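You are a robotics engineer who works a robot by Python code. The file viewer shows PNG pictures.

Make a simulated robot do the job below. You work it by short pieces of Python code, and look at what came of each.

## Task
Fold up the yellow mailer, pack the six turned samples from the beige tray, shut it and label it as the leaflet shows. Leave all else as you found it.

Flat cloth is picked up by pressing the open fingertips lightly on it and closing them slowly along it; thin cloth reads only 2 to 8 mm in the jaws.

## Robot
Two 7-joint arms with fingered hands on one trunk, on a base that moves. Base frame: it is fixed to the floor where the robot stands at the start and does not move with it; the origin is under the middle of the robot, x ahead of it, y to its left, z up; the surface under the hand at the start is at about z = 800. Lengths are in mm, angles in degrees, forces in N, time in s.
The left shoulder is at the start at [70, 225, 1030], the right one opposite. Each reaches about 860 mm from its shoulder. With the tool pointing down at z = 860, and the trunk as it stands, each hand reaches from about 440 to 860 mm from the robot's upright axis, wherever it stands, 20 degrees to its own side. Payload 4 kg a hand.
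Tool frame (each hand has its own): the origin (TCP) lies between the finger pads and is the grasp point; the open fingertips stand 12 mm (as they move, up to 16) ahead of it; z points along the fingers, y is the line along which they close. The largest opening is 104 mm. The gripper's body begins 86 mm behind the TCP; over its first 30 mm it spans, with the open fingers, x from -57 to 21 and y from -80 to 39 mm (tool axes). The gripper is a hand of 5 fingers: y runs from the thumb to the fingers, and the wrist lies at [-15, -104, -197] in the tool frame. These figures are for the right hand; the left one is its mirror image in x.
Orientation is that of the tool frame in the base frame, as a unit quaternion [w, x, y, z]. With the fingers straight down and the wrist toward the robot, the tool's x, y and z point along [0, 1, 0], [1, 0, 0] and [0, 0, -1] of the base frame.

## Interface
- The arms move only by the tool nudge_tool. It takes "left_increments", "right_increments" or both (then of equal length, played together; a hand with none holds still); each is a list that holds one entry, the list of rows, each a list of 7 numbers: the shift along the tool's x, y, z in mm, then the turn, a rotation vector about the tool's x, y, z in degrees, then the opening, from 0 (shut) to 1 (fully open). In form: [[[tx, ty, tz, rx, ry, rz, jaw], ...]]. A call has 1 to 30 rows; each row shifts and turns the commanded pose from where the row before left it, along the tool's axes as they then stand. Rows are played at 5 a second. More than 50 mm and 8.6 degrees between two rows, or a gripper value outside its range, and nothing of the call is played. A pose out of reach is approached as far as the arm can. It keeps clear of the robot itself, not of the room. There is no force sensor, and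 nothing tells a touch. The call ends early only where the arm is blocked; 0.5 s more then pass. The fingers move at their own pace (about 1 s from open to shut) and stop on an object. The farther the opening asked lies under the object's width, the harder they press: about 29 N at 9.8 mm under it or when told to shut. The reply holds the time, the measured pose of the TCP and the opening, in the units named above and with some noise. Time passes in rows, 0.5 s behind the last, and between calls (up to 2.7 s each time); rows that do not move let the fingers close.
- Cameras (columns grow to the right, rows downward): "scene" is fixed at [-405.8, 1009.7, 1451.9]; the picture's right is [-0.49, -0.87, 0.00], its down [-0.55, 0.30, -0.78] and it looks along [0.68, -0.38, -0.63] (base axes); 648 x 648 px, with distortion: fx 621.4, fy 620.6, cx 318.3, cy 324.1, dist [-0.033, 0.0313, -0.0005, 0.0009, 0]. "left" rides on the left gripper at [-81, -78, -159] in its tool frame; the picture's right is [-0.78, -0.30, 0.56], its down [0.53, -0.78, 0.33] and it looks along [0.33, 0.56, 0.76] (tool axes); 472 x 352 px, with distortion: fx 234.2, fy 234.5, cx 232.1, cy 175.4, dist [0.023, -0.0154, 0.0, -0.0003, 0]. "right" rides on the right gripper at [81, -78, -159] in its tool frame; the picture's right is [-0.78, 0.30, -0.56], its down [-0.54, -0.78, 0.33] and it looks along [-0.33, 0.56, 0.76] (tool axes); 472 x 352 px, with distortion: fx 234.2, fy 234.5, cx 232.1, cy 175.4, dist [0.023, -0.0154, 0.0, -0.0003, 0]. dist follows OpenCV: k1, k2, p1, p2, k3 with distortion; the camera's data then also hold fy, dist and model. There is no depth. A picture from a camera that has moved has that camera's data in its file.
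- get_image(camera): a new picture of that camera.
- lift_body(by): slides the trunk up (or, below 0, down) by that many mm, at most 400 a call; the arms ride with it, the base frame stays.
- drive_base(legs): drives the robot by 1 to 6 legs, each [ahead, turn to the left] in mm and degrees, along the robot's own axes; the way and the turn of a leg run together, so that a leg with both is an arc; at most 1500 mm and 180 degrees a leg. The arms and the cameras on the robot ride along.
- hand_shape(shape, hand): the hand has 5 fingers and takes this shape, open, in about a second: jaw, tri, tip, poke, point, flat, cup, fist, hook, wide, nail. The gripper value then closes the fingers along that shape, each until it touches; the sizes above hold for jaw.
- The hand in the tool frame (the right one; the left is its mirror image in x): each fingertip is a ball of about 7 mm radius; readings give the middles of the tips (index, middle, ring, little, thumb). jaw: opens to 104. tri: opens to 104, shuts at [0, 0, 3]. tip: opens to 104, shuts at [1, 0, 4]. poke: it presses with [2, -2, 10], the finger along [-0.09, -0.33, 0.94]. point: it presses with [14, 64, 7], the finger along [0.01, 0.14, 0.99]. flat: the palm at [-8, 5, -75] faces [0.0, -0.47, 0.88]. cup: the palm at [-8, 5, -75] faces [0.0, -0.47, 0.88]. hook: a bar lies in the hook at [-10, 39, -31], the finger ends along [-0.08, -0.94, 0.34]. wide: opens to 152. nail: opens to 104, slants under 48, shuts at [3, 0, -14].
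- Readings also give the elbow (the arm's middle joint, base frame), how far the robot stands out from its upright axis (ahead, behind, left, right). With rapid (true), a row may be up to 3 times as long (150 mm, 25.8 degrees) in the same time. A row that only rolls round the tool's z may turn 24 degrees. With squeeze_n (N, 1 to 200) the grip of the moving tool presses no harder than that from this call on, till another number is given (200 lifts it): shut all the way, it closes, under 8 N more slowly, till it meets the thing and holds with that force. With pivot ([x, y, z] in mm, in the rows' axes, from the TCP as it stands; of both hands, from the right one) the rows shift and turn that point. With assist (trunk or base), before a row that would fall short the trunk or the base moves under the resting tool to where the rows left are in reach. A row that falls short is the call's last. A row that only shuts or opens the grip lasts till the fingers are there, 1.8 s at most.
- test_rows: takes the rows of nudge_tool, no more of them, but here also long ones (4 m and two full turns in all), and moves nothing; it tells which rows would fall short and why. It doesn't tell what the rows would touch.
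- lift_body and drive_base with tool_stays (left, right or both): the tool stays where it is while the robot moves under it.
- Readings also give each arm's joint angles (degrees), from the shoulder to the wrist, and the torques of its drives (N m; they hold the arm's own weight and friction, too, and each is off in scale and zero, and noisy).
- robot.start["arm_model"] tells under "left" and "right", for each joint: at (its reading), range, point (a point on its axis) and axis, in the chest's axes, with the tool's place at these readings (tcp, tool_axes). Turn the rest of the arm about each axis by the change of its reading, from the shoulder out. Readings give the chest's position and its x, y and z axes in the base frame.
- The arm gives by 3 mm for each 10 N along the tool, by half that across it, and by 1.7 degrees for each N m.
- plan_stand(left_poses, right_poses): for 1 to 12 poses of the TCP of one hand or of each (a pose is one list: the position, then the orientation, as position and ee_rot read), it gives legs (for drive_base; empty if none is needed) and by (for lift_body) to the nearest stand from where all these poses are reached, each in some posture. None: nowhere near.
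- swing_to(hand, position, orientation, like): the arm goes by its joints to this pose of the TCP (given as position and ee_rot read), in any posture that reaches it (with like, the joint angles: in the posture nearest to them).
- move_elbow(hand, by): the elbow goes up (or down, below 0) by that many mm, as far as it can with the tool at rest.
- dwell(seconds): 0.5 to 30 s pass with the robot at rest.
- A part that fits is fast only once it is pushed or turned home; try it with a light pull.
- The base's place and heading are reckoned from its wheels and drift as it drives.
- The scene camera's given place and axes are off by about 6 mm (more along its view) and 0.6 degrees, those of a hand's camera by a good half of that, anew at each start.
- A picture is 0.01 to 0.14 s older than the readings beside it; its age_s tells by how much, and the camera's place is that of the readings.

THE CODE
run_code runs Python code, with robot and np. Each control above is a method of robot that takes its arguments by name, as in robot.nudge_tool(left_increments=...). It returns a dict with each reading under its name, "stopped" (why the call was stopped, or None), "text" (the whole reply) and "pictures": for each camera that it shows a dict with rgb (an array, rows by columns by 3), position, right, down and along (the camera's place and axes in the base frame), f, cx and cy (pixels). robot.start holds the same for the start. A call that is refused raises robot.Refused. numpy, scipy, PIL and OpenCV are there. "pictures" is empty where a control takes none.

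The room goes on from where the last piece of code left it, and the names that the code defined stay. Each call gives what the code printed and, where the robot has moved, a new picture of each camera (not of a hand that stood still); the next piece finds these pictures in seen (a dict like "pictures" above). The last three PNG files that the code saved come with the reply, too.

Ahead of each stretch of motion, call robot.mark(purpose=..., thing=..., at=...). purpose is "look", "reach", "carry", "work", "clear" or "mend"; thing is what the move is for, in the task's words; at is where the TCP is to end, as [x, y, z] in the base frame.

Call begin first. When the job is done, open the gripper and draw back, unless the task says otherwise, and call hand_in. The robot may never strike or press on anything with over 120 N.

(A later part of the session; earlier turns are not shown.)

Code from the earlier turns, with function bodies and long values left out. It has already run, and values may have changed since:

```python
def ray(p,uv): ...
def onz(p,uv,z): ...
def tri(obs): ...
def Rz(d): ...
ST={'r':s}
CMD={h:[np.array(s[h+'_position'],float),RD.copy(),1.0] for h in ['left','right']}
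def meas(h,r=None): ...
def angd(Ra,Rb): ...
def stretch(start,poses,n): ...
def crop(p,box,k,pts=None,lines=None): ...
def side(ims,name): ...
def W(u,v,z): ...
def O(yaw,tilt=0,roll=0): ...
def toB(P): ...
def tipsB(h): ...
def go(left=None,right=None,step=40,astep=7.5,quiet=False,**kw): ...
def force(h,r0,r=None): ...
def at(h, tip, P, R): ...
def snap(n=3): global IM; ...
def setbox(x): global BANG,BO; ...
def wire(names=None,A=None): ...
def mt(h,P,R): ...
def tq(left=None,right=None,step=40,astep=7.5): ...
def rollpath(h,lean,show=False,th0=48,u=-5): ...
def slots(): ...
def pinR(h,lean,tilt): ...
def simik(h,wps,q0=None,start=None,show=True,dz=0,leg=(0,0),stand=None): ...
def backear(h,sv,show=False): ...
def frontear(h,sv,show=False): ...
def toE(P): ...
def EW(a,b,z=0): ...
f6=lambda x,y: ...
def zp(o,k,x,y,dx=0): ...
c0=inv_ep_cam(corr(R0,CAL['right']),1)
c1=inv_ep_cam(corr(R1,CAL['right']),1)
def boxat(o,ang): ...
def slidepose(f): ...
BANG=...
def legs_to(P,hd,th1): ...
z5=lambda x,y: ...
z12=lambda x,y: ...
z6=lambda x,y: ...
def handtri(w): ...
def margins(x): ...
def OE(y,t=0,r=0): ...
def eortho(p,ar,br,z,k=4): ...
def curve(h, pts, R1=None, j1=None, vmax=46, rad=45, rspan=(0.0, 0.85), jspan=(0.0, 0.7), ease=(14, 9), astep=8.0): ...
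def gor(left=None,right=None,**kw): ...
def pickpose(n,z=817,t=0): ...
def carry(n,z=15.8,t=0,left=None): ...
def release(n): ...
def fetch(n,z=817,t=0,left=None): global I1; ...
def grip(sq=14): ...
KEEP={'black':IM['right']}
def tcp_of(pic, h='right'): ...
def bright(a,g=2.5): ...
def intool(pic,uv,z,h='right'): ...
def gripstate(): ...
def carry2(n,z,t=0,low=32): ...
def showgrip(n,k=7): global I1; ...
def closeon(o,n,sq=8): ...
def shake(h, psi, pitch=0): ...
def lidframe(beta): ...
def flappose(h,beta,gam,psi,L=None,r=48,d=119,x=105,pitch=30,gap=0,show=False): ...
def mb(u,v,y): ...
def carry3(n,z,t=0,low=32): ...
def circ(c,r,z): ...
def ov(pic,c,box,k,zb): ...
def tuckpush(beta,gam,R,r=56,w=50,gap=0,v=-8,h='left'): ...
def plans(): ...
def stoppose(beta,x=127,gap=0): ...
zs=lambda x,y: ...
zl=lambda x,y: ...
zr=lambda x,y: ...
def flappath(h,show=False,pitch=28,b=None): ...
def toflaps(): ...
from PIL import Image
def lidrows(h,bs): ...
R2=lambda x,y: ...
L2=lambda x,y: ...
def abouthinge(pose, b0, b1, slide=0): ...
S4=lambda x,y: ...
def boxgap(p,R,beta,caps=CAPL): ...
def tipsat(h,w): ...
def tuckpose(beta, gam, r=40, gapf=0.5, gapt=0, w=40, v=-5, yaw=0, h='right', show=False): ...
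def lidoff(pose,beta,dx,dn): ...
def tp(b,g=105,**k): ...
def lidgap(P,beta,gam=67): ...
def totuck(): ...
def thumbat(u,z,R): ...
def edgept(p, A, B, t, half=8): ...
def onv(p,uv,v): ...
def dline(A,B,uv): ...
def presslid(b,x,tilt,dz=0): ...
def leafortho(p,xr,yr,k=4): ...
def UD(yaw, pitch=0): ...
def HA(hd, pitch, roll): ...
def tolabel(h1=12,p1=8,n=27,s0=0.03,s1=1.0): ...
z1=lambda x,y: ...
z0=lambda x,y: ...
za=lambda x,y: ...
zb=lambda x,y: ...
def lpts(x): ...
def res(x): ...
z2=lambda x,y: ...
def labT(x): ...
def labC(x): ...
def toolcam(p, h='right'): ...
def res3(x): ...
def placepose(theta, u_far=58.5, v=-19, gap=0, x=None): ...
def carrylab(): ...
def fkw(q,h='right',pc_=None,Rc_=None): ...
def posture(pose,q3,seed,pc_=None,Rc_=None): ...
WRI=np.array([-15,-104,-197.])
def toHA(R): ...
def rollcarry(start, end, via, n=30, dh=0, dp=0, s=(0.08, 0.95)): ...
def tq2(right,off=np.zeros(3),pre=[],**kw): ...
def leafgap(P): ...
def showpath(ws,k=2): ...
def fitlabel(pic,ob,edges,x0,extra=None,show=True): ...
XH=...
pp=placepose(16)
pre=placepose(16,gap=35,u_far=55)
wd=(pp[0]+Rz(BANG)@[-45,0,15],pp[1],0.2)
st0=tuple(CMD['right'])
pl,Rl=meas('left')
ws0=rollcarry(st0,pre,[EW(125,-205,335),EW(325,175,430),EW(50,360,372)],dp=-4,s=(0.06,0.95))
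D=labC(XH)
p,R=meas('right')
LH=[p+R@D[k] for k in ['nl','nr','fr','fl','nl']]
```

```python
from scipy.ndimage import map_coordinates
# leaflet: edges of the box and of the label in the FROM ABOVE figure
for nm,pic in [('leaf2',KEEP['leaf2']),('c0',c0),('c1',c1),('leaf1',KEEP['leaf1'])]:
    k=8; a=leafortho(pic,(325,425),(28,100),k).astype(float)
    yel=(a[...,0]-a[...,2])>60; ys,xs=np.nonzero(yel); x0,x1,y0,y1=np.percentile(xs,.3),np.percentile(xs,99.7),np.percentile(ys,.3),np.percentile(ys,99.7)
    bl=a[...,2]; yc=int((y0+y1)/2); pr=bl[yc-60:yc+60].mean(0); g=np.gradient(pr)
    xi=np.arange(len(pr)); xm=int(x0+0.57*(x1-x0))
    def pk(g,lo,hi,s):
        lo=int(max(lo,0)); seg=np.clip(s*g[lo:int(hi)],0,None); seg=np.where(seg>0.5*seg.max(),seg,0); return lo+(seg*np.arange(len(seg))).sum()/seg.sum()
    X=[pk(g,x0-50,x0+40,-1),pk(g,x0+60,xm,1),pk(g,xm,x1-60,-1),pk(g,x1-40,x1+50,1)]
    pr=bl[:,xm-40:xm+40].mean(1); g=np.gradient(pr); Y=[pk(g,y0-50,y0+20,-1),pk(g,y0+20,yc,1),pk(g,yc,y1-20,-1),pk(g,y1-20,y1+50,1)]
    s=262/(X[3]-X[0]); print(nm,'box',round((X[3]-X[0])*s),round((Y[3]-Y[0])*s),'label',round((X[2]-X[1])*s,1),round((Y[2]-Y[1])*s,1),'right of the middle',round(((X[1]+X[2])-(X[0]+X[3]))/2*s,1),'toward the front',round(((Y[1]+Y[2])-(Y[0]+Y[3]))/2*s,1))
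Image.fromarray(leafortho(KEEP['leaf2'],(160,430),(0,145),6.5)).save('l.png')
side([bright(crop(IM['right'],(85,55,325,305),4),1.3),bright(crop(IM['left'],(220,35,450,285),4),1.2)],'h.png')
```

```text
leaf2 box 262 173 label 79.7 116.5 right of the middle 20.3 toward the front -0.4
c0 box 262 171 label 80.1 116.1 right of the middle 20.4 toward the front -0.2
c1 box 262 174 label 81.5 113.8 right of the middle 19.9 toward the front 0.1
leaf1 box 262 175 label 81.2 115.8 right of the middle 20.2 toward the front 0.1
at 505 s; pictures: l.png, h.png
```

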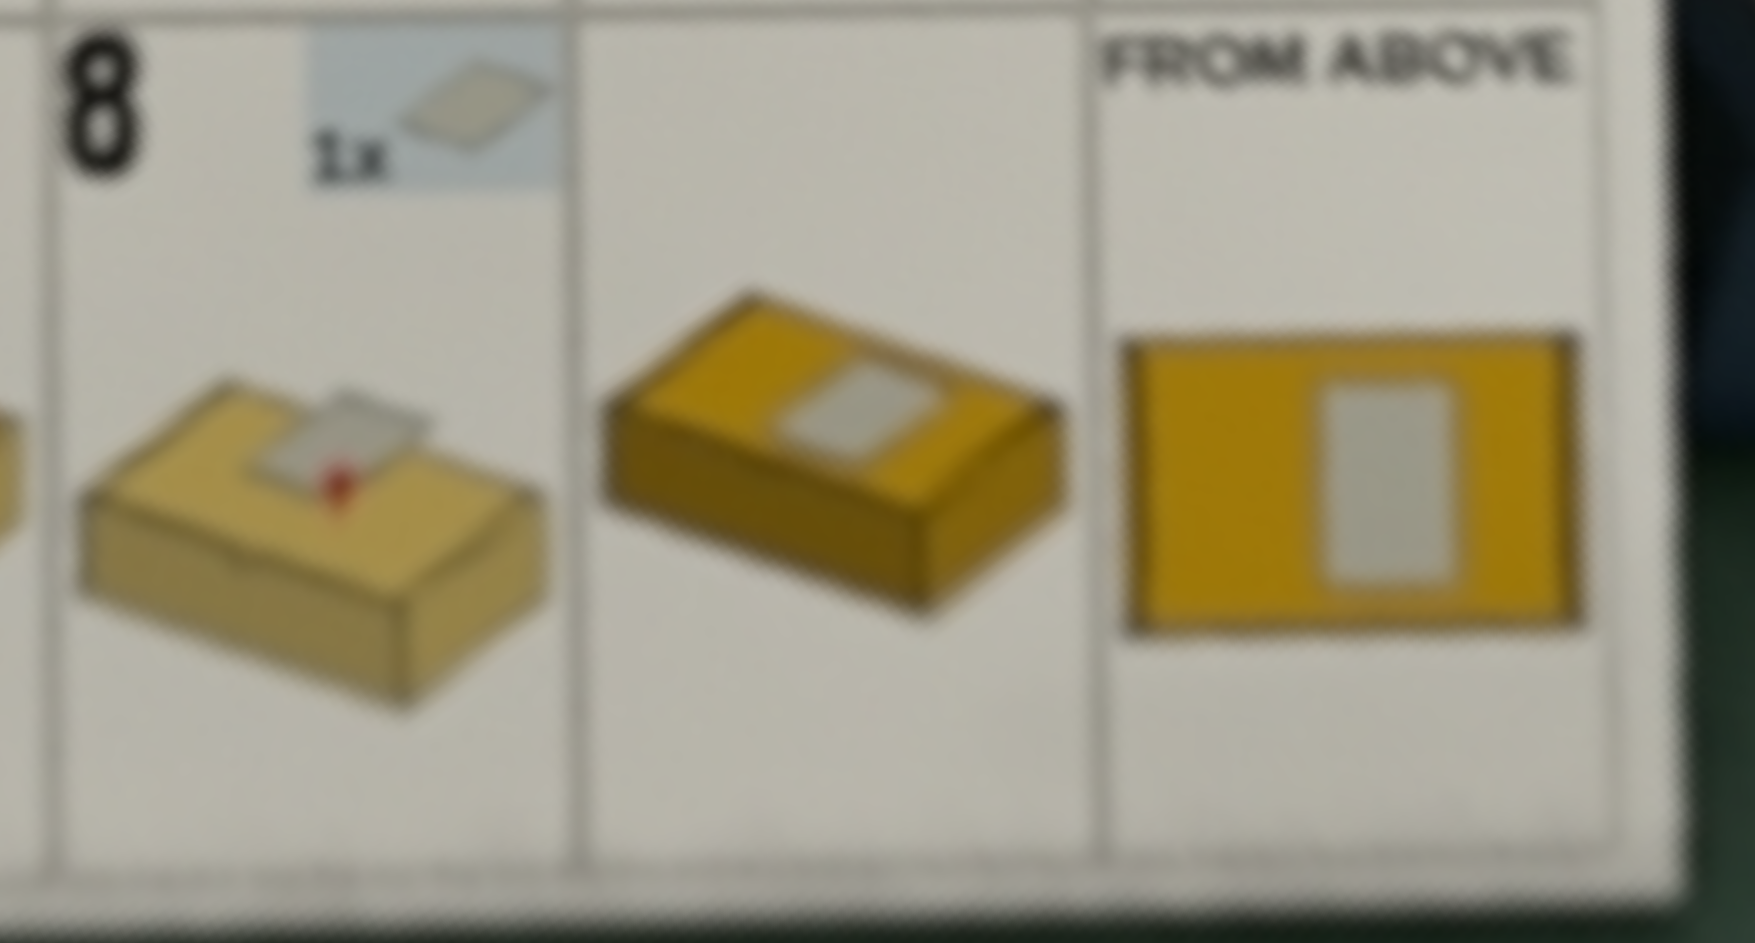

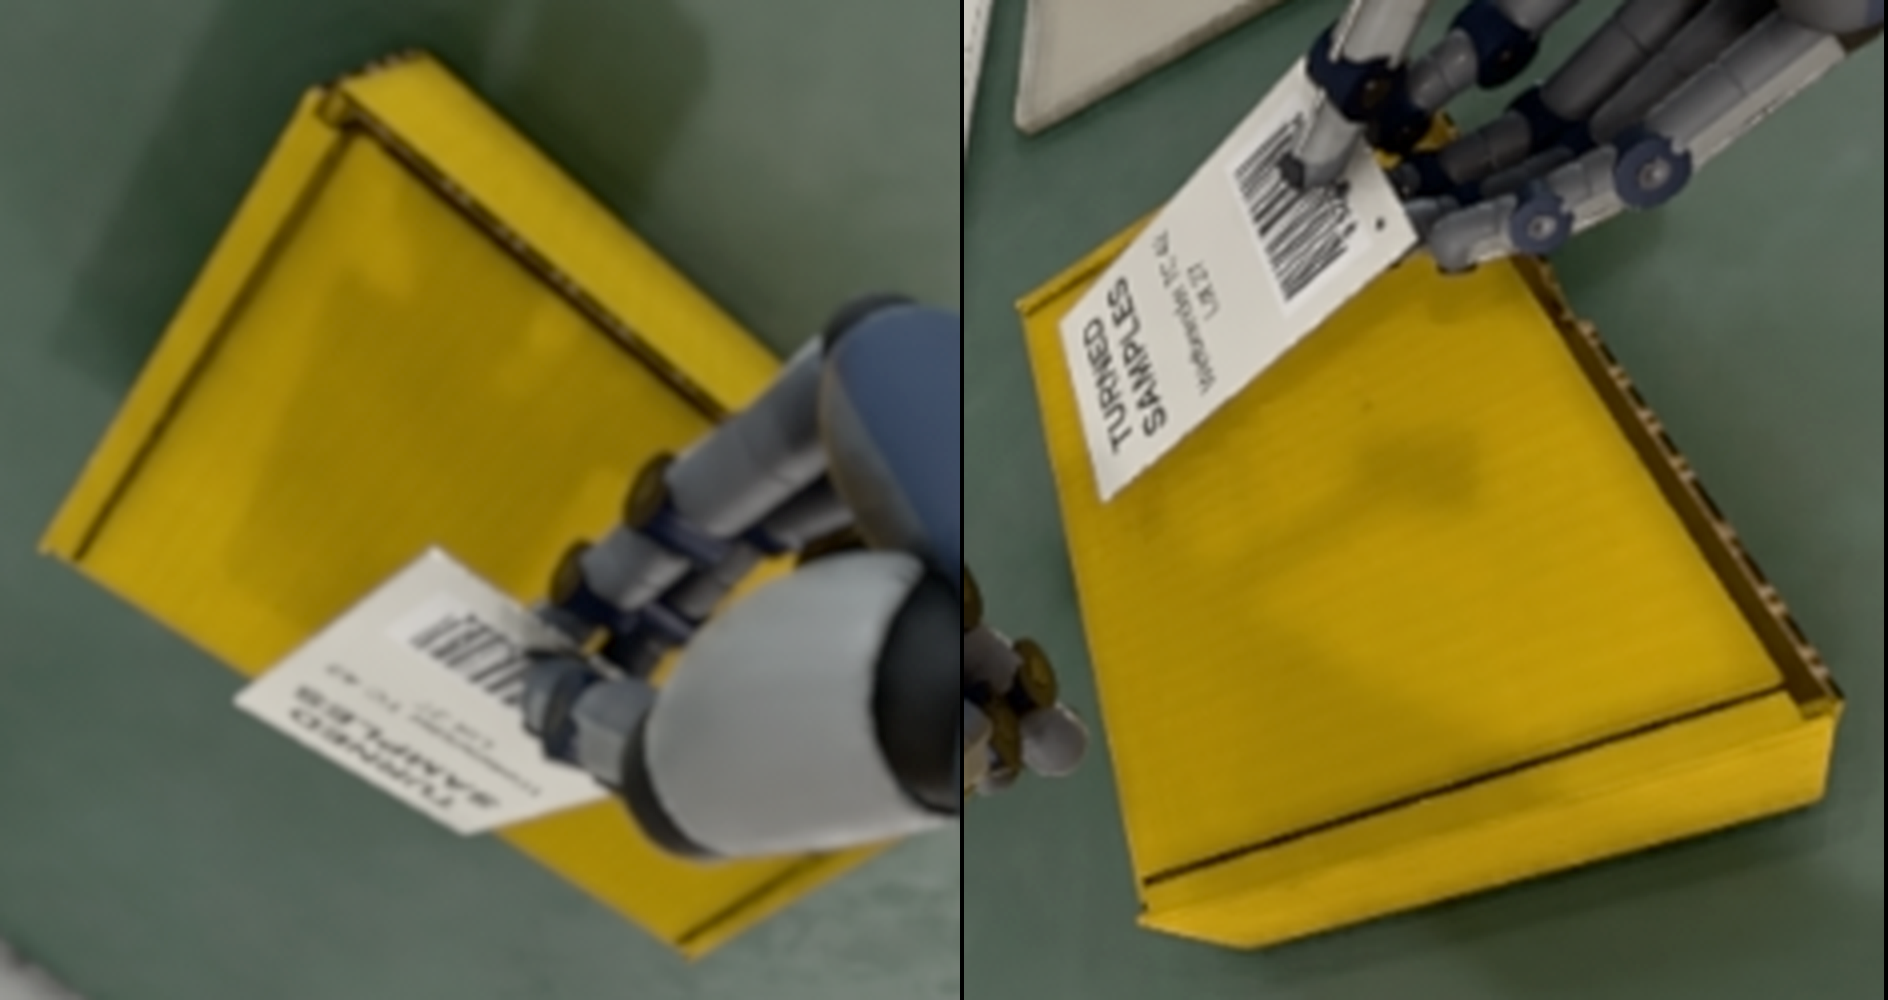

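```python
zr_=lambda x,y: zp((85,55),4,x,y); zl_=lambda x,y: zp((220,35),4,x,y,964)
cR,cL=IM['right'],IM['left']
for nm,a,b in [('lid br',zr_(76,560),zl_(1024,313)),('lid bl',zr_(676,943),zl_(1143,880)),('out bl',zr_(692,962),zl_(1137,920)),('out br',zr_(38,549),zl_(1016,304)),('lab fr',zr_(232,701),zl_(1059,320)),('lab fl',zr_(467,837),zl_(1104,505))]:
    X,e=tri([(cR,a),(cL,b)]); print(nm,toB(X).round(1),e)
for nm,c,a in [('R lid br',cR,zr_(76,560)),('R lid bl',cR,zr_(676,943)),('R lid fr',cR,zr_(362,134)),('R out br',cR,zr_(38,549)),('R out bl',cR,zr_(692,962)),('R out fr',cR,zr_(308,89)),
   ('L lid br',cL,zl_(1024,313)),('L lid bl',cL,zl_(1143,880)),('L lid fl',cL,zl_(1784,686)),('L out bl',cL,zl_(1137,920)),('L out fl',cL,zl_(1843,712)),('L out br',cL,zl_(1016,304))]:
    print(nm,toB(onz(c,a,881.5))[0].round(1))
print(toB(onz(cL,zl_(1252,950),800)),toB(onz(cL,zl_(1823,799),800)))
for LL,LW in [(119.5,80.2),(117,79),(115,78),(114,76)]:
    x=fitlabel(cR,dict(nr=zr_(434,545),fr=zr_(232,701),fl=zr_(467,837)),[('nr','nl',zr_(520,606)),('fl','nl',zr_(605,798))],XH,extra=[(cL,'fr',zl_(1059,320)),(cL,'fl',zl_(1104,505)),(cL,'nl',zl_(1422,241))])
    p,R=meas('right'); print(LL,LW,{k:toB(p+R@v).round(1).tolist() for k,v in labC(x).items()})
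```

```text
lid br [  84.4 -117.5   80.9] [array([-1.8,  1. ]), array([1.2, 0.5])]
lid bl [ 78.7 121.   81.3] [array([-0.8,  0.6]), array([1.2, 0.4])]
out bl [ 81.9 131.5  82.2] [array([-1.1,  0.7]), array([1.7, 0.5])]
out br [  88.8 -127.5   80.2] [array([-1. ,  0.5]), array([0.6, 0.3])]
lab fr [ 53.  -60.6 117.4] [array([-1.1,  0.8]), array([0.9, 0.3])]
lab fl [ 53.3  17.2 112.3] [array([-0.6,  0.4]), array([0.6, 0.2])]
R lid br [  80.7 -116.4   81.5]
R lid bl [ 76.5 120.6  81.5]
R lid fr [ -78.5 -117.8   81.5]
R out br [  85.5 -126.7   81.5]
R out bl [ 80.1 131.9  81.5]
R out fr [ -78.3 -131.5   81.5]
L lid br [  86.2 -119.4   81.5]
L lid bl [ 80.  120.3  81.5]
L lid fl [-77.9 117.9  81.5]
L out bl [ 84.2 130.4  81.5]
L out fl [-84.3 126.2  81.5]
L out br [  89.2 -127.3   81.5]
[[ 84.39894713 131.30481575   0.        ]] [[-83.01145351 126.91041607   0.        ]]
[-0.  -1.6 -8.2  4.2  0.2  4. ] [-0.7  0.1 -2.2 -1.6 -1.4  0.  -0.5 -1.6  0.   0.7  1.5 -0.4  2.   3.1
 -0.1]
tips in the label frame [[5.7, 5.1, 11.9], [-10.2, 6.0, 11.4], [-27.2, 7.2, 7.7], [-42.9, 5.8, -4.4], [-1.1, -5.4, 11.5]]
119.5 80.2 {'nl': [-56.3, 20.6, 150.7], 'nr': [-57.2, -59.5, 154.5], 'fl': [56.1, 17.4, 110.2], 'fr': [55.1, -62.7, 113.9]}
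[ 0.2 -1.1 -7.1  4.9 -0.1  4.1] [-0.7  0.1 -1.5 -1.  -1.2  0.3 -0.5 -1.1 -0.3  1.   1.1 -0.   1.   2.3
  0.1]
tips in the label frame [[5.5, 4.6, 10.8], [-10.4, 5.5, 10.4], [-27.4, 6.6, 6.7], [-43.1, 5.1, -5.3], [-1.3, -5.9, 10.6]]
117 79 {'nl': [-55.7, 19.7, 149.9], 'nr': [-56.3, -59.2, 153.4], 'fl': [54.8, 17.1, 111.5], 'fr': [54.1, -61.8, 114.9]}
[ 0.4 -0.6 -6.3  5.4 -0.3  4.2] [-0.7  0.2 -0.9 -0.5 -1.   0.6 -0.5 -0.7 -0.6  1.3  0.9  0.2  0.1  1.7
  0.3]
tips in the label frame [[5.3, 4.2, 9.9], [-10.6, 5.1, 9.6], [-27.6, 6.2, 5.9], [-43.4, 4.6, -6.0], [-1.5, -6.3, 9.8]]
115 78 {'nl': [-55.2, 19.0, 149.3], 'nr': [-55.6, -58.9, 152.6], 'fl': [53.7, 16.9, 112.5], 'fr': [53.3, -61.1, 115.7]}
[ 0.7 -0.2 -5.6  5.8 -0.5  4.2] [-0.1  0.6 -0.1  0.3 -1.5  0.5 -0.5  0.2 -0.9  1.4  1.3  0.2 -0.8  1.
 -0.2]
tips in the label frame [[5.0, 3.8, 9.3], [-10.9, 4.7, 9.0], [-27.9, 5.8, 5.4], [-43.7, 4.1, -6.4], [-1.8, -6.7, 9.3]]
114 76 {'nl': [-54.9, 17.6, 148.8], 'nr': [-55.1, -58.3, 151.8], 'fl': [53.3, 16.0, 113.1], 'fr': [53.2, -59.9, 116.1]}
at 505 s; pictures: none, as the robot has not moved
```

```python
setbox([1.5,0.3,1.4]); LL,LW=114,76; XH=x
def ontoolx(c,uv,xx):
    t=toolcam(c); d=ray(t,uv)[0]; return t['position']+d*(xx-t['position'][0])/d[0]
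J=[ontoolx(cR,zr_(572,575),15),ontoolx(cR,zr_(650,492),17),ontoolx(cR,zr_(865,320),20),ontoolx(cL,zl_(1540,225),-51),ontoolx(cL,zl_(1653,175),-53)]
print(np.round(J,1))
FJ=[(np.array([6,3,4.]),7),(J[0]-[8,0,0],8.5),(J[1]-[9,0,0],9.5),(J[2]-[10,0,0],11),(J[3]+[8,0,0],8),(J[4]+[8,0,0],9),(np.array([-11,J[0][1]+2,J[0][2]]),8.5),(np.array([-11,J[1][1]+4,J[1][2]]),9.5)]
def fingergap(pose):
    p,R,j=pose; g=[]
    for (a,ra),(b,rb) in [(FJ[0],FJ[1]),(FJ[1],FJ[2]),(FJ[2],FJ[3]),(FJ[4],FJ[5]),(FJ[6],FJ[7])]:
        g.append(min(np.linalg.norm(np.maximum(np.abs(toB(p+R@(a+(b-a)*t))-[-2,0,41])-[86,129,41],0))-(ra+(rb-ra)*t) for t in np.linspace(0,1,7)))
    return np.round(g,1)
for th in (10,12,14,16):
    q=placepose(th,u_far=57,v=-20); print(th,toB(q[0]).round(1),fingergap(q))
```

```text
box now [262.4 506.9] 36.57
[[ 15.    8.1 -14.1]
 [ 17.   17.1 -36.5]
 [ 20.   25.  -84.6]
 [-51.    1.7 -25.2]
 [-53.   10.9 -43.8]]
10 [-49.9 -19.4  99.8] [ 5.9  2.5  2.5  8.4 -2.2]
12 [-49.2 -19.4 103.6] [10.2  7.6  7.6 13.4  2.6]
14 [-48.4 -19.4 107.3] [14.4 12.6 12.6 18.4  7.6]
16 [-47.4 -19.4 110.9] [18.1 17.7 17.7 23.3 12.7]
at 505 s; pictures: none, as the robot has not moved
```

```python
TL=np.array(ST['r']['left_fingertips']); print(TL)
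IL=np.array([-6.1,-2.6,2.6]); RPin=O(-88,14,10)
def pinpose(u,v,z,R=None): R=RPin if R is None else R; return (at('left',IL,W(u,v,z),R),R,0.0)
q3=placepose(15,u_far=57,v=-20,gap=3)
lp=pinpose(51,-20,81.5+3+2+7+12)
print(toB(lp[0]+TL@lp[1].T).round(1),toB(lp[0]+lp[1]@[-81,-78,-159]).round())
wl=curve('left',[W(55,5,150),lp[0]],RPin,0.0,vmax=34,rad=50,ease=(12,6))
wr=curve('right',[q3[0]],q3[1],0.0,vmax=10,ease=(4,3))
n=max(len(wl),len(wr)); wl=stretch(CMD['left'],wl,n); wr=stretch(CMD['right'],wr,n)
print(n,tq(left=wl,right=wr,step=49.5,astep=8.5))
robot.mark(purpose='carry',thing='label to the lid of the mailer',at=q3[0].round(1).tolist())
gor(left=wl,right=wr)
snap(6); KEEP['lab7']=dict(IM); print(np.array(ST['r']['right_fingertips']), tipsB('left').round(1))
p,R=meas('right'); D=labC(XH); LH=[p+R@D[k] for k in ['nl','nr','fr','fl','nl']]; print(toB(np.array(LH)).round(1))
TG=[W(-57,18,81.6),W(-57,-58,81.6),W(57,-58,81.6),W(57,18,81.6),W(-57,18,81.6)]
side([crop(IM['right'],(60,40,360,330),3.2,lines=[LH]+wire(['lid'])),crop(IM['left'],(172,40,472,330),3.2,lines=[LH]+wire(['lid']))],'h.png')
```

```text
[[ -6.2  -2.6   2.3]
 [  9.9   2.3   4.3]
 [ 27.3   4.   -0.3]
 [ 42.8   5.4 -12.8]
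 [  0.4  10.1  -4. ]]
[[ 50.8 -19.9 105.8]
 [ 67.  -24.6 107.8]
 [ 83.3 -24.6 115.6]
 [ 96.3 -22.5 130.6]
 [ 56.1 -30.6 116. ]] [-51.  89. 229.]
8 (8, ['every row is in reach'])
left box [ 56.1 -21.4 107.8] err [-0.4  0.3 -1.9] [ 0.3  0.2 -0.1] w 0.0 q [48, 28, -60, 95, 78, -52, -43] tq [14.85, 0.89, 7.91, 5.11, 0.51, 1.16, 0.1]
right box [-46.3 -19.3 111.1] err [ 1.6  0.1 -1. ] [-0.1  0.5 -0.3] w 0.0 q [76, 14, -111, 125, 37, -96, -66] tq [12.1, -0.67, 7.7, 2.44, -0.27, -0.41, -0.22]
[[  4.7   3.3   4.5]
 [-10.5   2.8   3.7]
 [-27.6   3.    0.1]
 [-43.2   1.4 -12. ]
 [ -0.6  -7.9   2.9]] [[ 50.4 -19.6 103.9]
 [ 66.6 -24.3 105.9]
 [ 82.9 -24.4 113.7]
 [ 96.  -22.3 128.6]
 [ 55.7 -30.3 114. ]]
[[-51.3  18.1 113.3]
 [-51.7 -57.9 113.4]
 [ 58.2 -58.5  83. ]
 [ 58.6  17.5  82.9]
 [-51.3  18.1 113.3]]
at 507 s; pictures: scene, right, left, h.png
```

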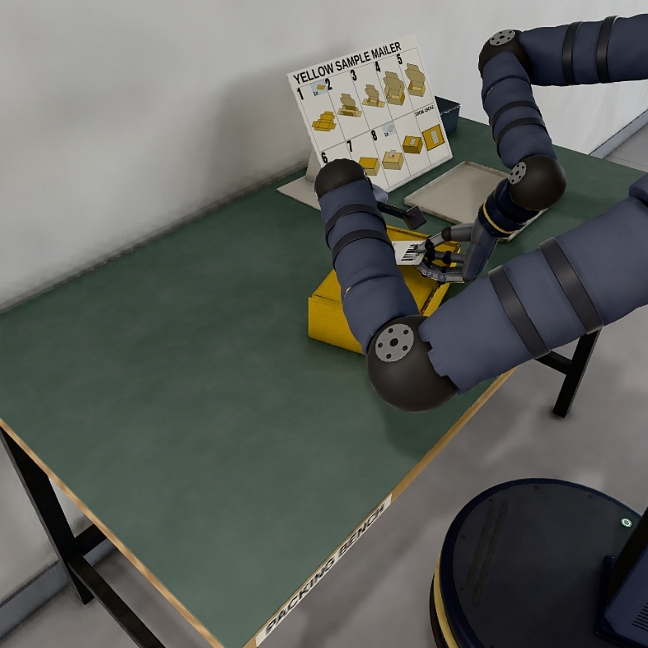

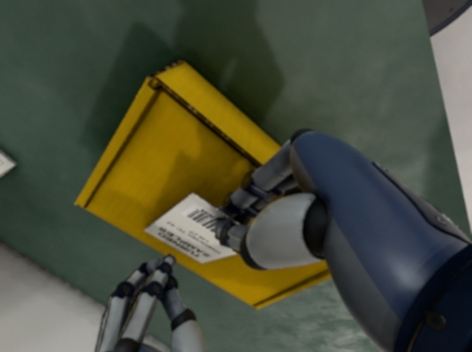

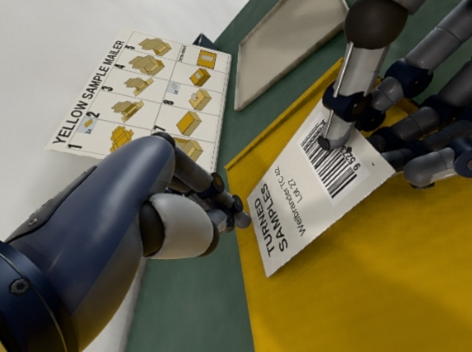

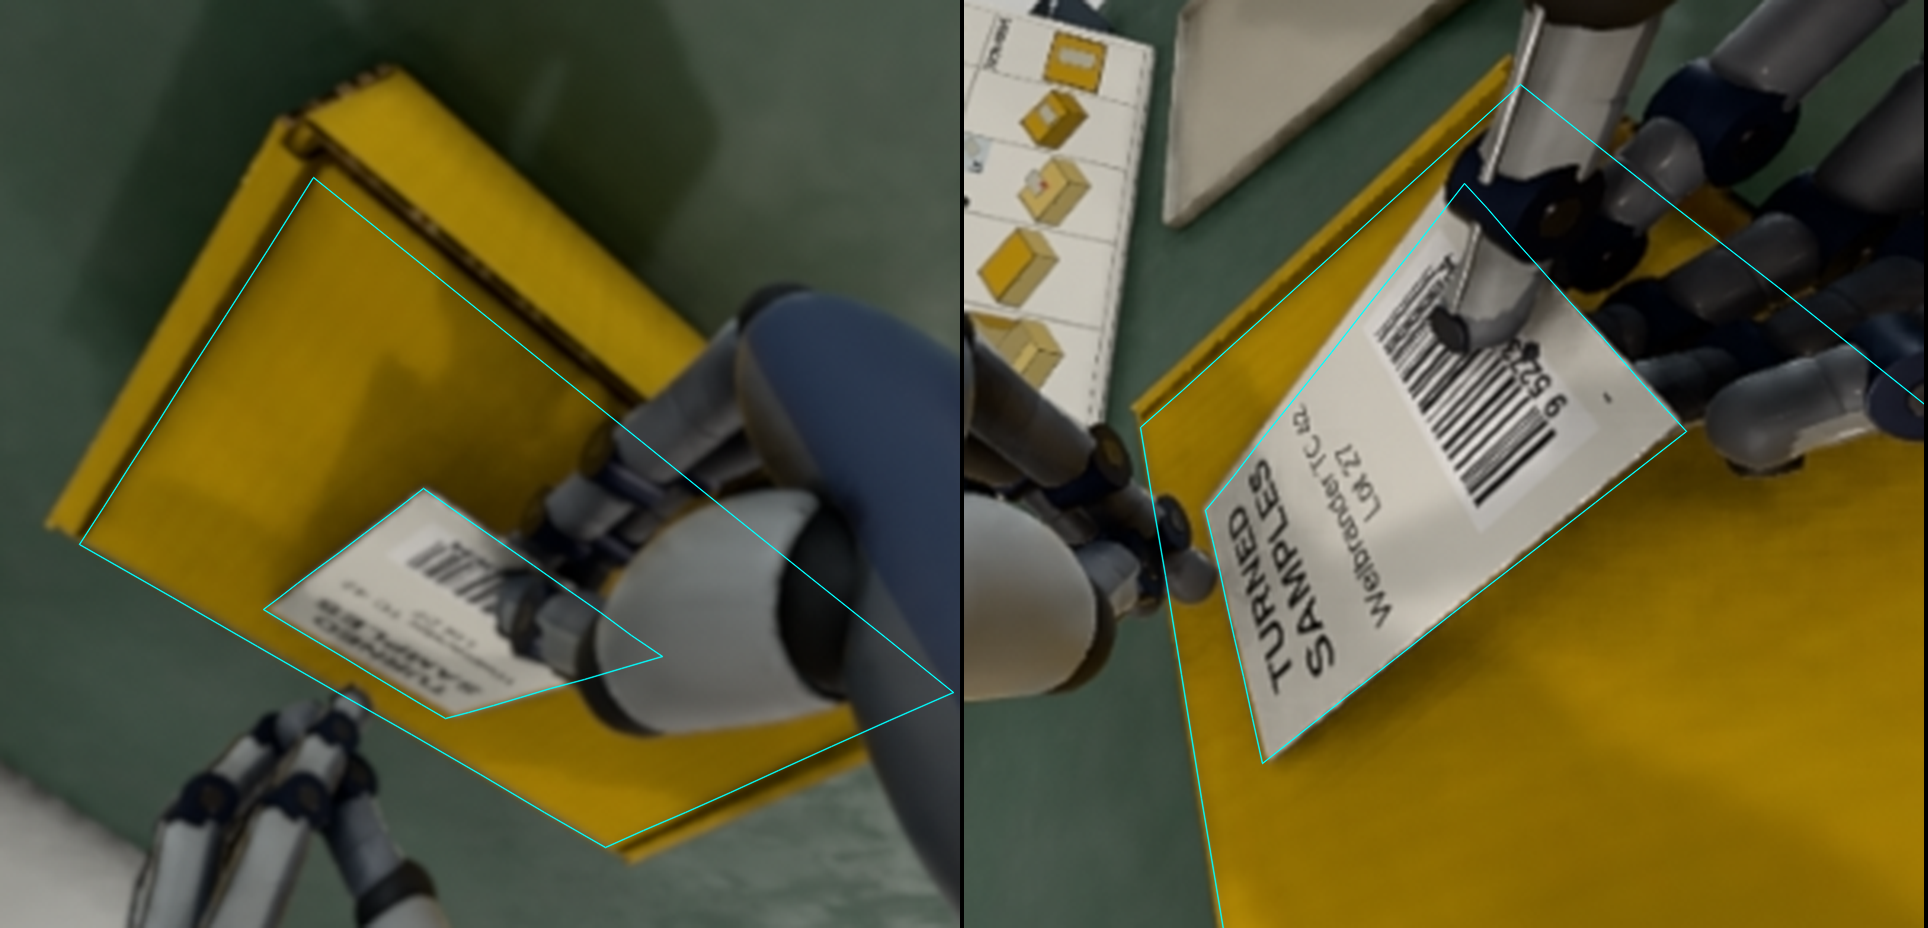

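```python
zr2=lambda x,y: zp((60,40),3.2,x,y); zl2=lambda x,y: zp((172,40),3.2,x,y,964)
cR,cL=IM['right'],IM['left']
for nm,a,b in [('fr',zr2(265,608),zl2(1205,504)),('fl',zr2(446,716),zl2(1268,761))]:
    X,e=tri([(cR,a),(cL,b)]); print(nm,toB(X).round(1),e,toB(onz(cR,a,883))[0].round(1),toB(onz(cL,b,883))[0].round(1))
for nm,c,a in [('R lid br',cR,zr2(76,539)),('R lid bl',cR,zr2(613,849)),('R lid fr',cR,zr2(318,157)),('L lid br',cL,zl2(1138,424)),('L back',cL,zl2(1186,760)),('L back',cL,zl2(1215,920))]:
    print(nm,toB(onz(c,a,881.5))[0].round(1))
```

```text
fr [ 56.1 -58.7  84.4] [array([-0.5,  0.4]), array([0.6, 0.1])] [ 57.  -58.3  83. ] [ 57.9 -60.7  83. ]
fl [57.6 17.3 82.4] [array([ 0.2, -0.2]), array([-0.4, -0.1])] [57.2 16.9 83. ] [56.8 17.8 83. ]
R lid br [  78.  -118.2   81.5]
R lid bl [ 77.8 117.9  81.5]
R lid fr [ -83.5 -118.1   81.5]
L lid br [  81.2 -117.5   81.5]
L back [83.5  6.9 81.5]
L back [82.3 42.8 81.5]
at 507 s; pictures: none, as the robot has not moved
```

```python
r_free=ST['r']
q0=placepose(15,u_far=56.3,v=-20,gap=0.3)
wl=[pinpose(51,-20,z) for z in (100,95,92,90.5)]
robot.mark(purpose='work',thing='label (set it on the lid and hold its far end down)',at=wl[-1][0].round(1).tolist())
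go(left=wl,right=[q0]*4)
snap(4); print(np.array(ST['r']['right_fingertips']), tipsB('left').round(1)); print(force('left',r_free),force('right',r_free))
side([crop(IM['right'],(60,40,360,330),3.2,lines=[TG]),crop(IM['left'],(172,40,472,330),3.2,lines=[TG])],'h.png')
```

```text
left box [ 56.8 -21.5  94.9] err [0.3 0.2 0.2] [ 0.2  0.1 -0.1] w 0.0 q [47, 27, -61, 93, 78, -51, -45] tq [13.07, 0.87, 6.74, 4.29, 0.44, 0.67, 0.02]
right box [-47.2 -19.4 109.7] err [ 1.4 -0.1  0.3] [-0.   0.4 -0.3] w 0.0 q [76, 14, -111, 125, 37, -96, -66] tq [12.18, 0.29, 7.61, 2.45, -0.33, -0.35, -0.23]
[[  4.7   3.3   4.5]
 [-10.5   2.8   3.7]
 [-29.1   4.1   0. ]
 [-43.2   1.4 -12. ]
 [  0.7  -8.    1.8]] [[ 51.2 -19.7  91. ]
 [ 67.3 -24.4  93. ]
 [ 83.6 -24.4 100.8]
 [ 96.7 -22.3 115.7]
 [ 56.5 -30.3 101.2]]
[-0.4 -0.4 -3.3] [ 0.5 -0.3 -0.4]
at 508 s; pictures: scene, left, h.png
```

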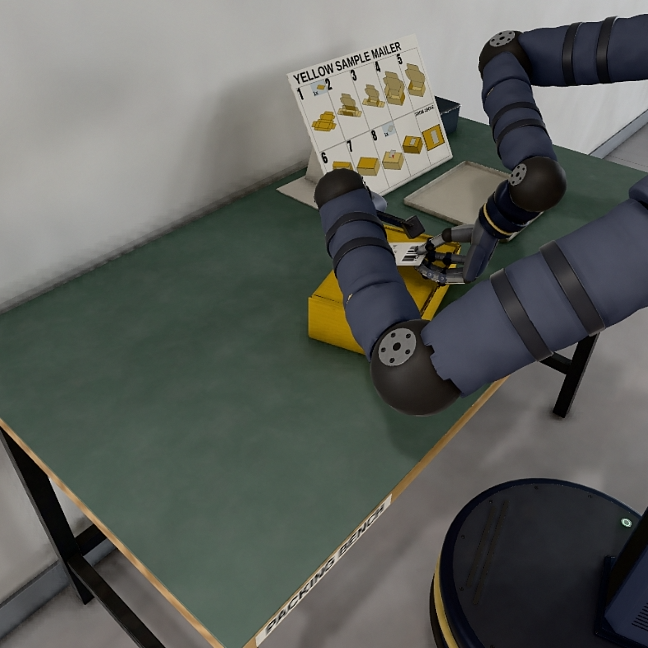

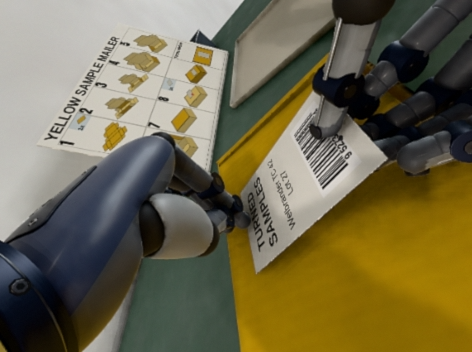

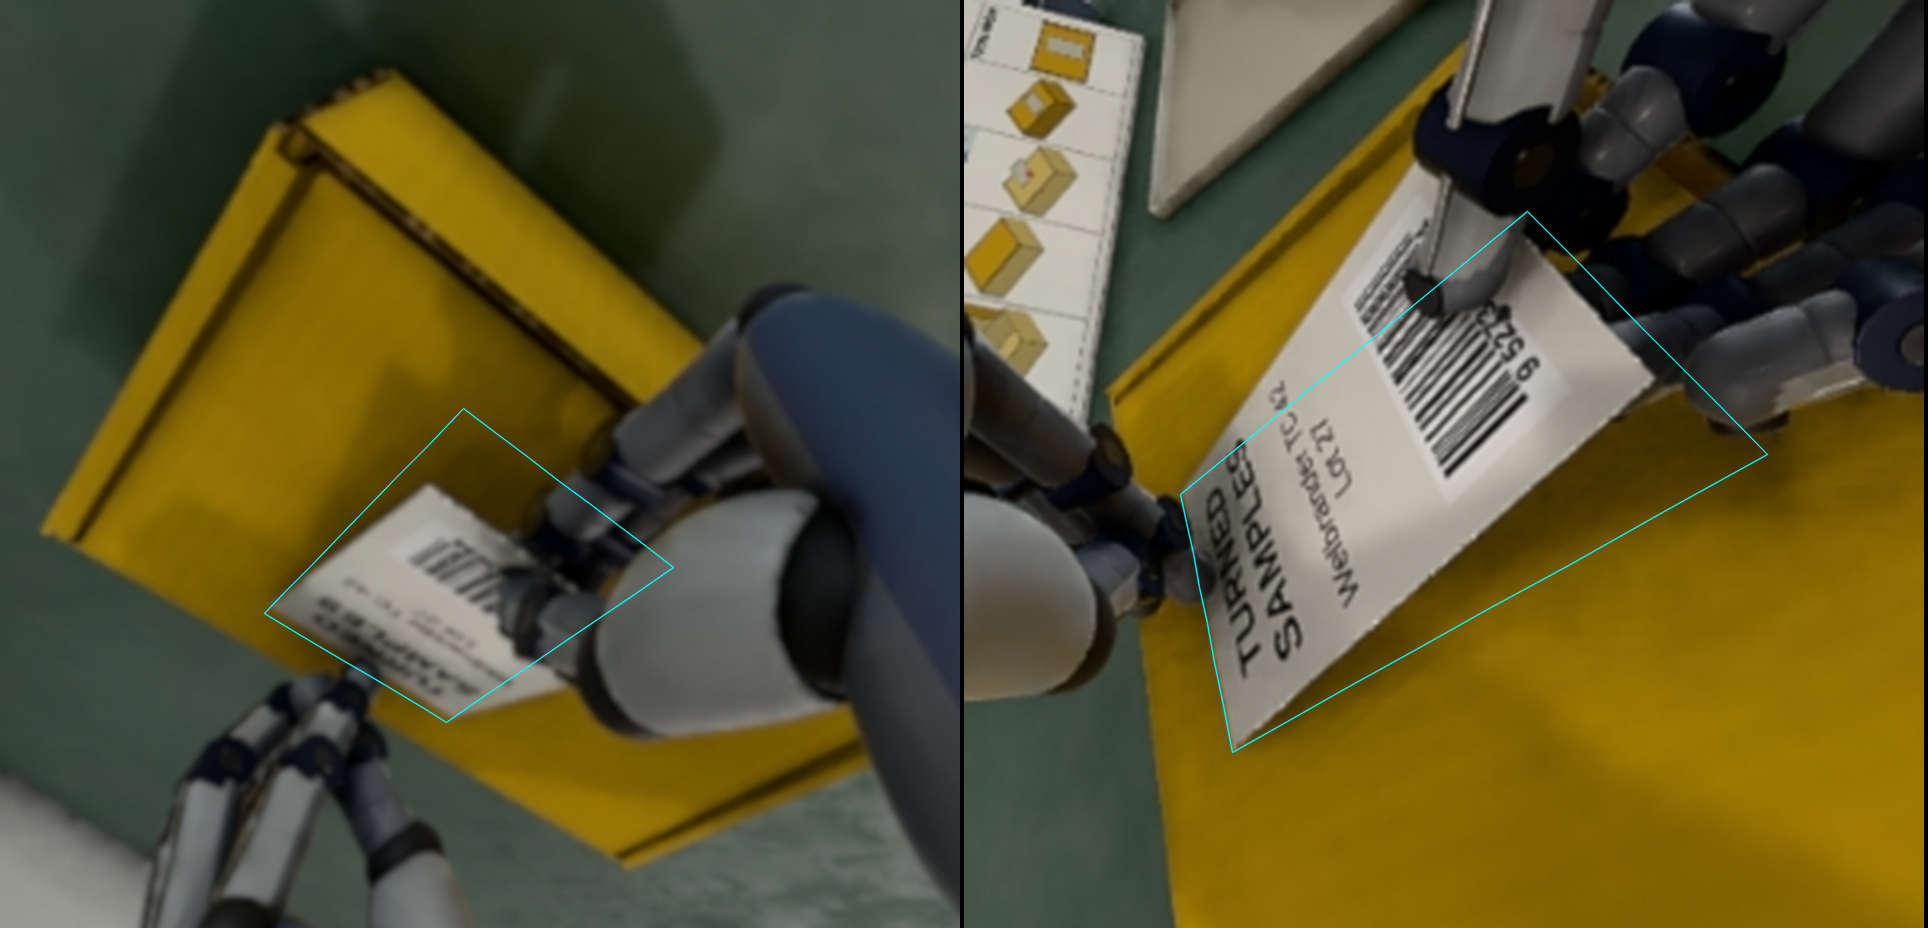

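```python
p,R,j=CMD['right']; B=Rz(BANG)
wr=[(p+B@[0,0,3],R,14/104),(p+B@[0,0,6],R,14/104),(p+B@[-5,0,7],R,14/104),(p+B@[-14,0,8],R,14/104),(p+B@[-26,0,10],R,14/104),(p+B@[-38,0,16],R,14/104)]
wl=[pinpose(51,-20,z) for z in (89.5,89,88.5,87.5,86.5,86.5)]
print(tq(left=wl,right=wr))
robot.mark(purpose='clear',thing='label (let go of its near end)',at=wr[-1][0].round(1).tolist())
go(left=wl,right=wr)
snap(4); print(np.array(ST['r']['right_fingertips']), tipsB('left').round(1)); print(force('left',r_free),force('right',r_free))
side([crop(IM['right'],(60,40,360,330),3.2,lines=[TG]),crop(IM['left'],(172,40,472,330),3.2,lines=[TG])],'h.png')
```

```text
(6, ['every row is in reach'])
left box [ 56.6 -21.5  92.4] err [0.  0.2 1.7] [ 0.2  0.3 -0.1] w 0.0 q [47, 27, -61, 93, 78, -51, -45] tq [12.39, 1.65, 5.8, 4.24, 0.17, 0.52, 0.04]
right box [-85.2 -19.2 126. ] err [1.4 0.2 0.6] [-0.   0.4 -0.3] w 12.7 q [75, 11, -110, 131, 38, -103, -61] tq [11.24, -0.79, 7.28, 2.46, -0.21, -0.43, -0.21]
[[  6.   13.6   3.8]
 [-10.9  13.9   3.7]
 [-28.9  15.    0.2]
 [-42.8  16.7 -11.6]
 [  0.4 -14.6   3. ]] [[ 50.9 -19.7  88.5]
 [ 67.  -24.4  90.5]
 [ 83.4 -24.4  98.3]
 [ 96.5 -22.4 113.2]
 [ 56.2 -30.4  98.7]]
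[-0.5 -0.2 -5. ] [-0.4 -0.3 -0.9]
at 510 s; pictures: scene, right, h.png
```

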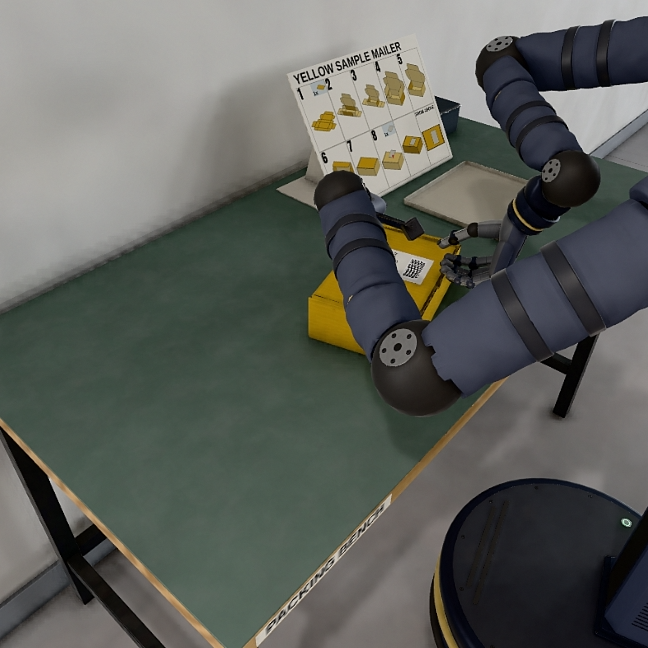

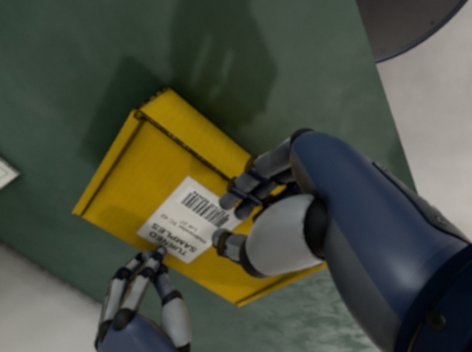

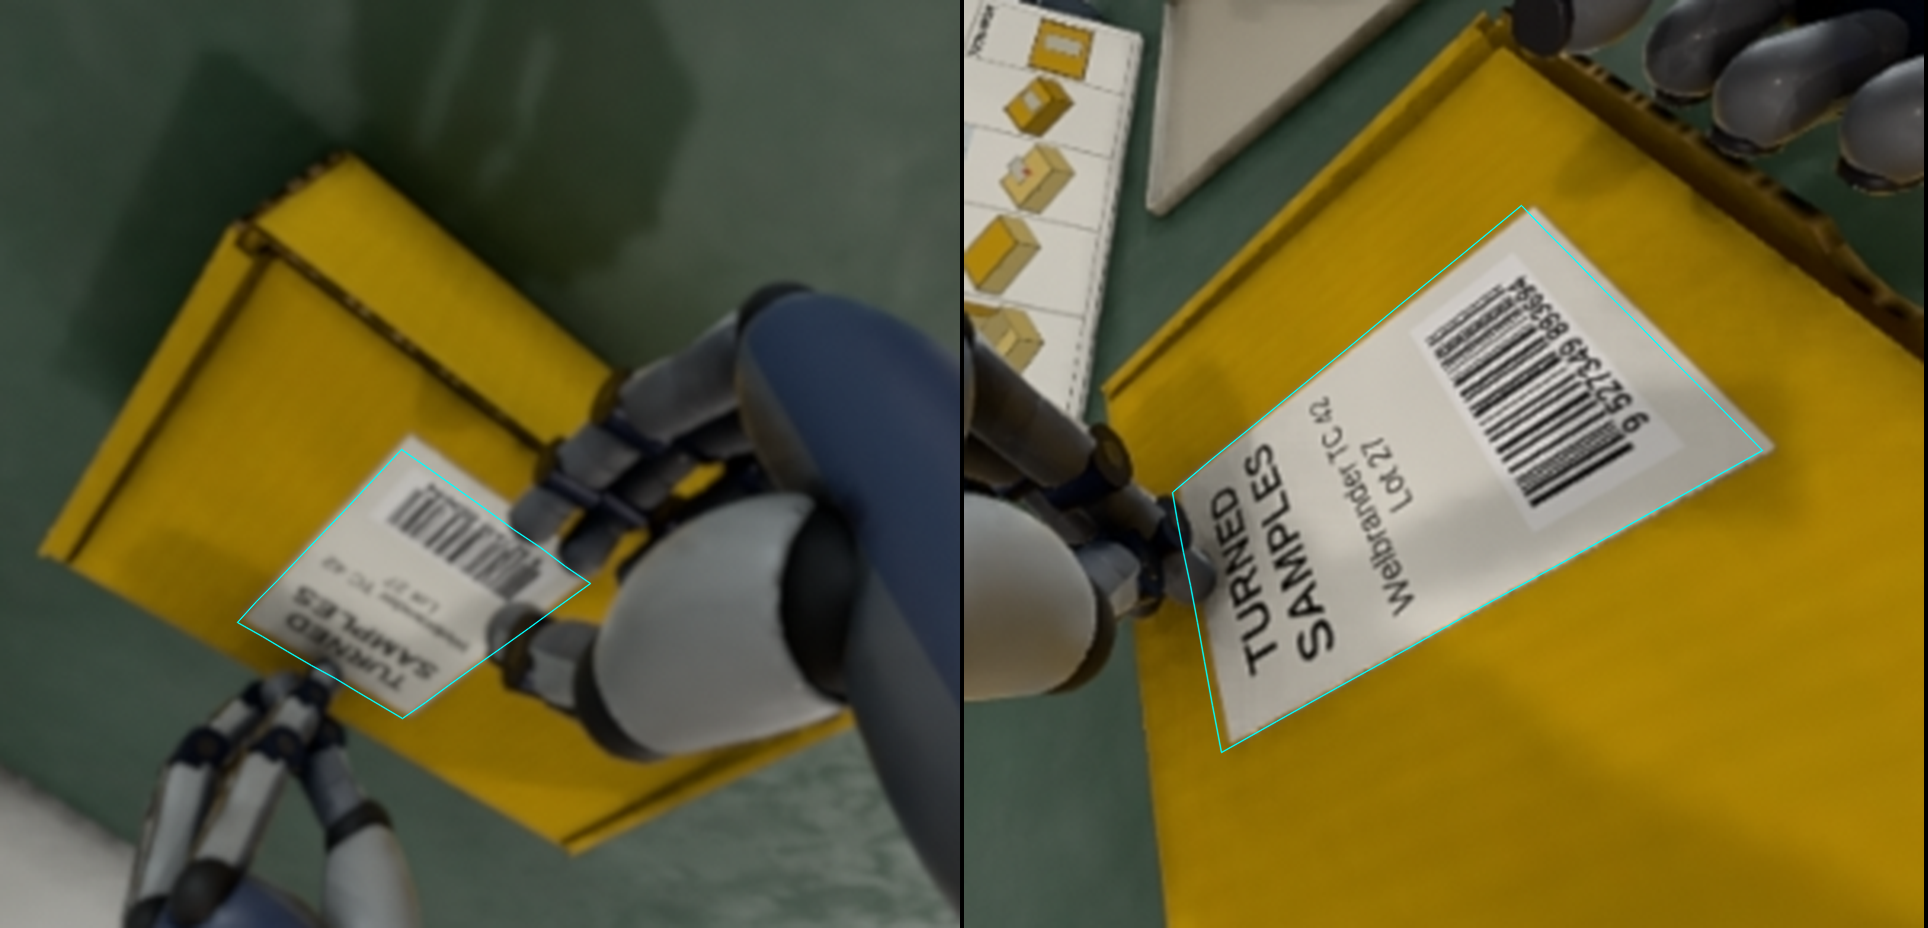

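```python
p,R,j=CMD['right']; h0,p0_,r0=toHA(R); w0=p+R@WRI
n=14; k=np.arange(n); w=np.minimum(np.minimum(0.45*1.5**k,0.3*1.7**k[::-1]),1); T=np.cumsum(w)/w.sum()
Pw=[w0,W(-200,0,390),W(-120,-120,400),W(-140,-270,385)]
bz=lambda t:(1-t)**3*Pw[0]+3*t*(1-t)**2*Pw[1]+3*t*t*(1-t)*Pw[2]+t**3*Pw[3]
wr=[]
for t in T:
    Rr=HA(h0-10*t,p0_-6*t,r0+90*t); wr.append((bz(t)-Rr@WRI,Rr,min(1,0.14+t)))
print(max(angd(a[1],b[1]) for a,b in zip(wr,wr[1:])),[toB(w[0]).round().tolist() for w in wr[::2]])
wl=[pinpose(u,-20,z) for u,z in [(51,85.3),(51,84.7),(51,84.7),(51,89),(46,96),(32,99),(14,99),(3,96),(0,91),(0,87),(0,84.5),(0,82.5),(0,81.5),(0,81.5)]]
print(tq(left=wl,right=wr,step=49.5,astep=8.5))
```

```text
8.287954750630492 [[-83.0, -21.0, 136.0], [-65.0, -37.0, 170.0], [-42.0, -71.0, 199.0], [-18.0, -118.0, 217.0], [0.0, -177.0, 225.0], [11.0, -245.0, 226.0], [10.0, -296.0, 224.0]]
(14, ['every row is in reach'])
at 510 s; pictures: scene
```

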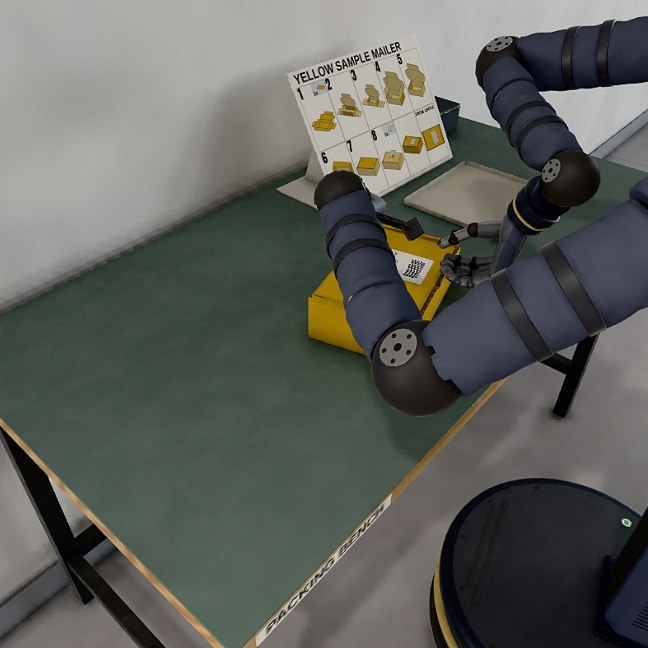

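```python
Pw=[w0,W(-215,-30,390),W(-125,-150,400),W(-140,-280,385)]
wr=[]
for t in T:
    Rr=HA(h0-10*t,p0_-6*t,r0+90*t); wr.append((bz(t)-Rr@WRI,Rr,float(np.interp(t,[0.5,1],[14/104,1]))))
res_=tq(left=wl,right=wr,step=49.5,astep=8.5); print(res_); assert res_[1]==['every row is in reach']
robot.mark(purpose='work',thing='label (press it onto the lid)',at=wl[-1][0].round(1).tolist())
gor(left=wl,right=wr)
snap(4); KEEP['press1']=dict(IM); print(tipsB('left').round(1)); print(force('left',r_free))
side([crop(IM['right'],(0,0,472,352),2),crop(IM['left'],(0,0,472,352),2,lines=[TG]+wire(['lid']))],'h.png')
```

```text
(14, ['every row is in reach'])
left box [  5.4 -21.4  90. ] err [-0.1  0.3  4.3] [-0.3 -0.1  0.1] w 0.0 q [43, 31, -63, 104, 71, -48, -37] tq [9.59, 2.01, 3.49, 2.78, -0.13, -0.31, 0.0]
right box [  10.6 -317.9  222.4] err [ 1.3 -0.  -1. ] [ 0.   0.2 -0.1] w 93.9 q [70, 79, -80, 137, 37, -65, -18] tq [7.91, 4.19, 8.34, 0.92, -0.38, 0.3, -0.2]
[[ -0.2 -20.   86.1]
 [ 15.9 -24.3  88.2]
 [ 32.2 -24.3  96. ]
 [ 45.2 -22.  111. ]
 [  5.  -30.3  96.3]]
[ -0.5  -1.8 -11.9]
at 521 s; pictures: scene, right, left, h.png
```

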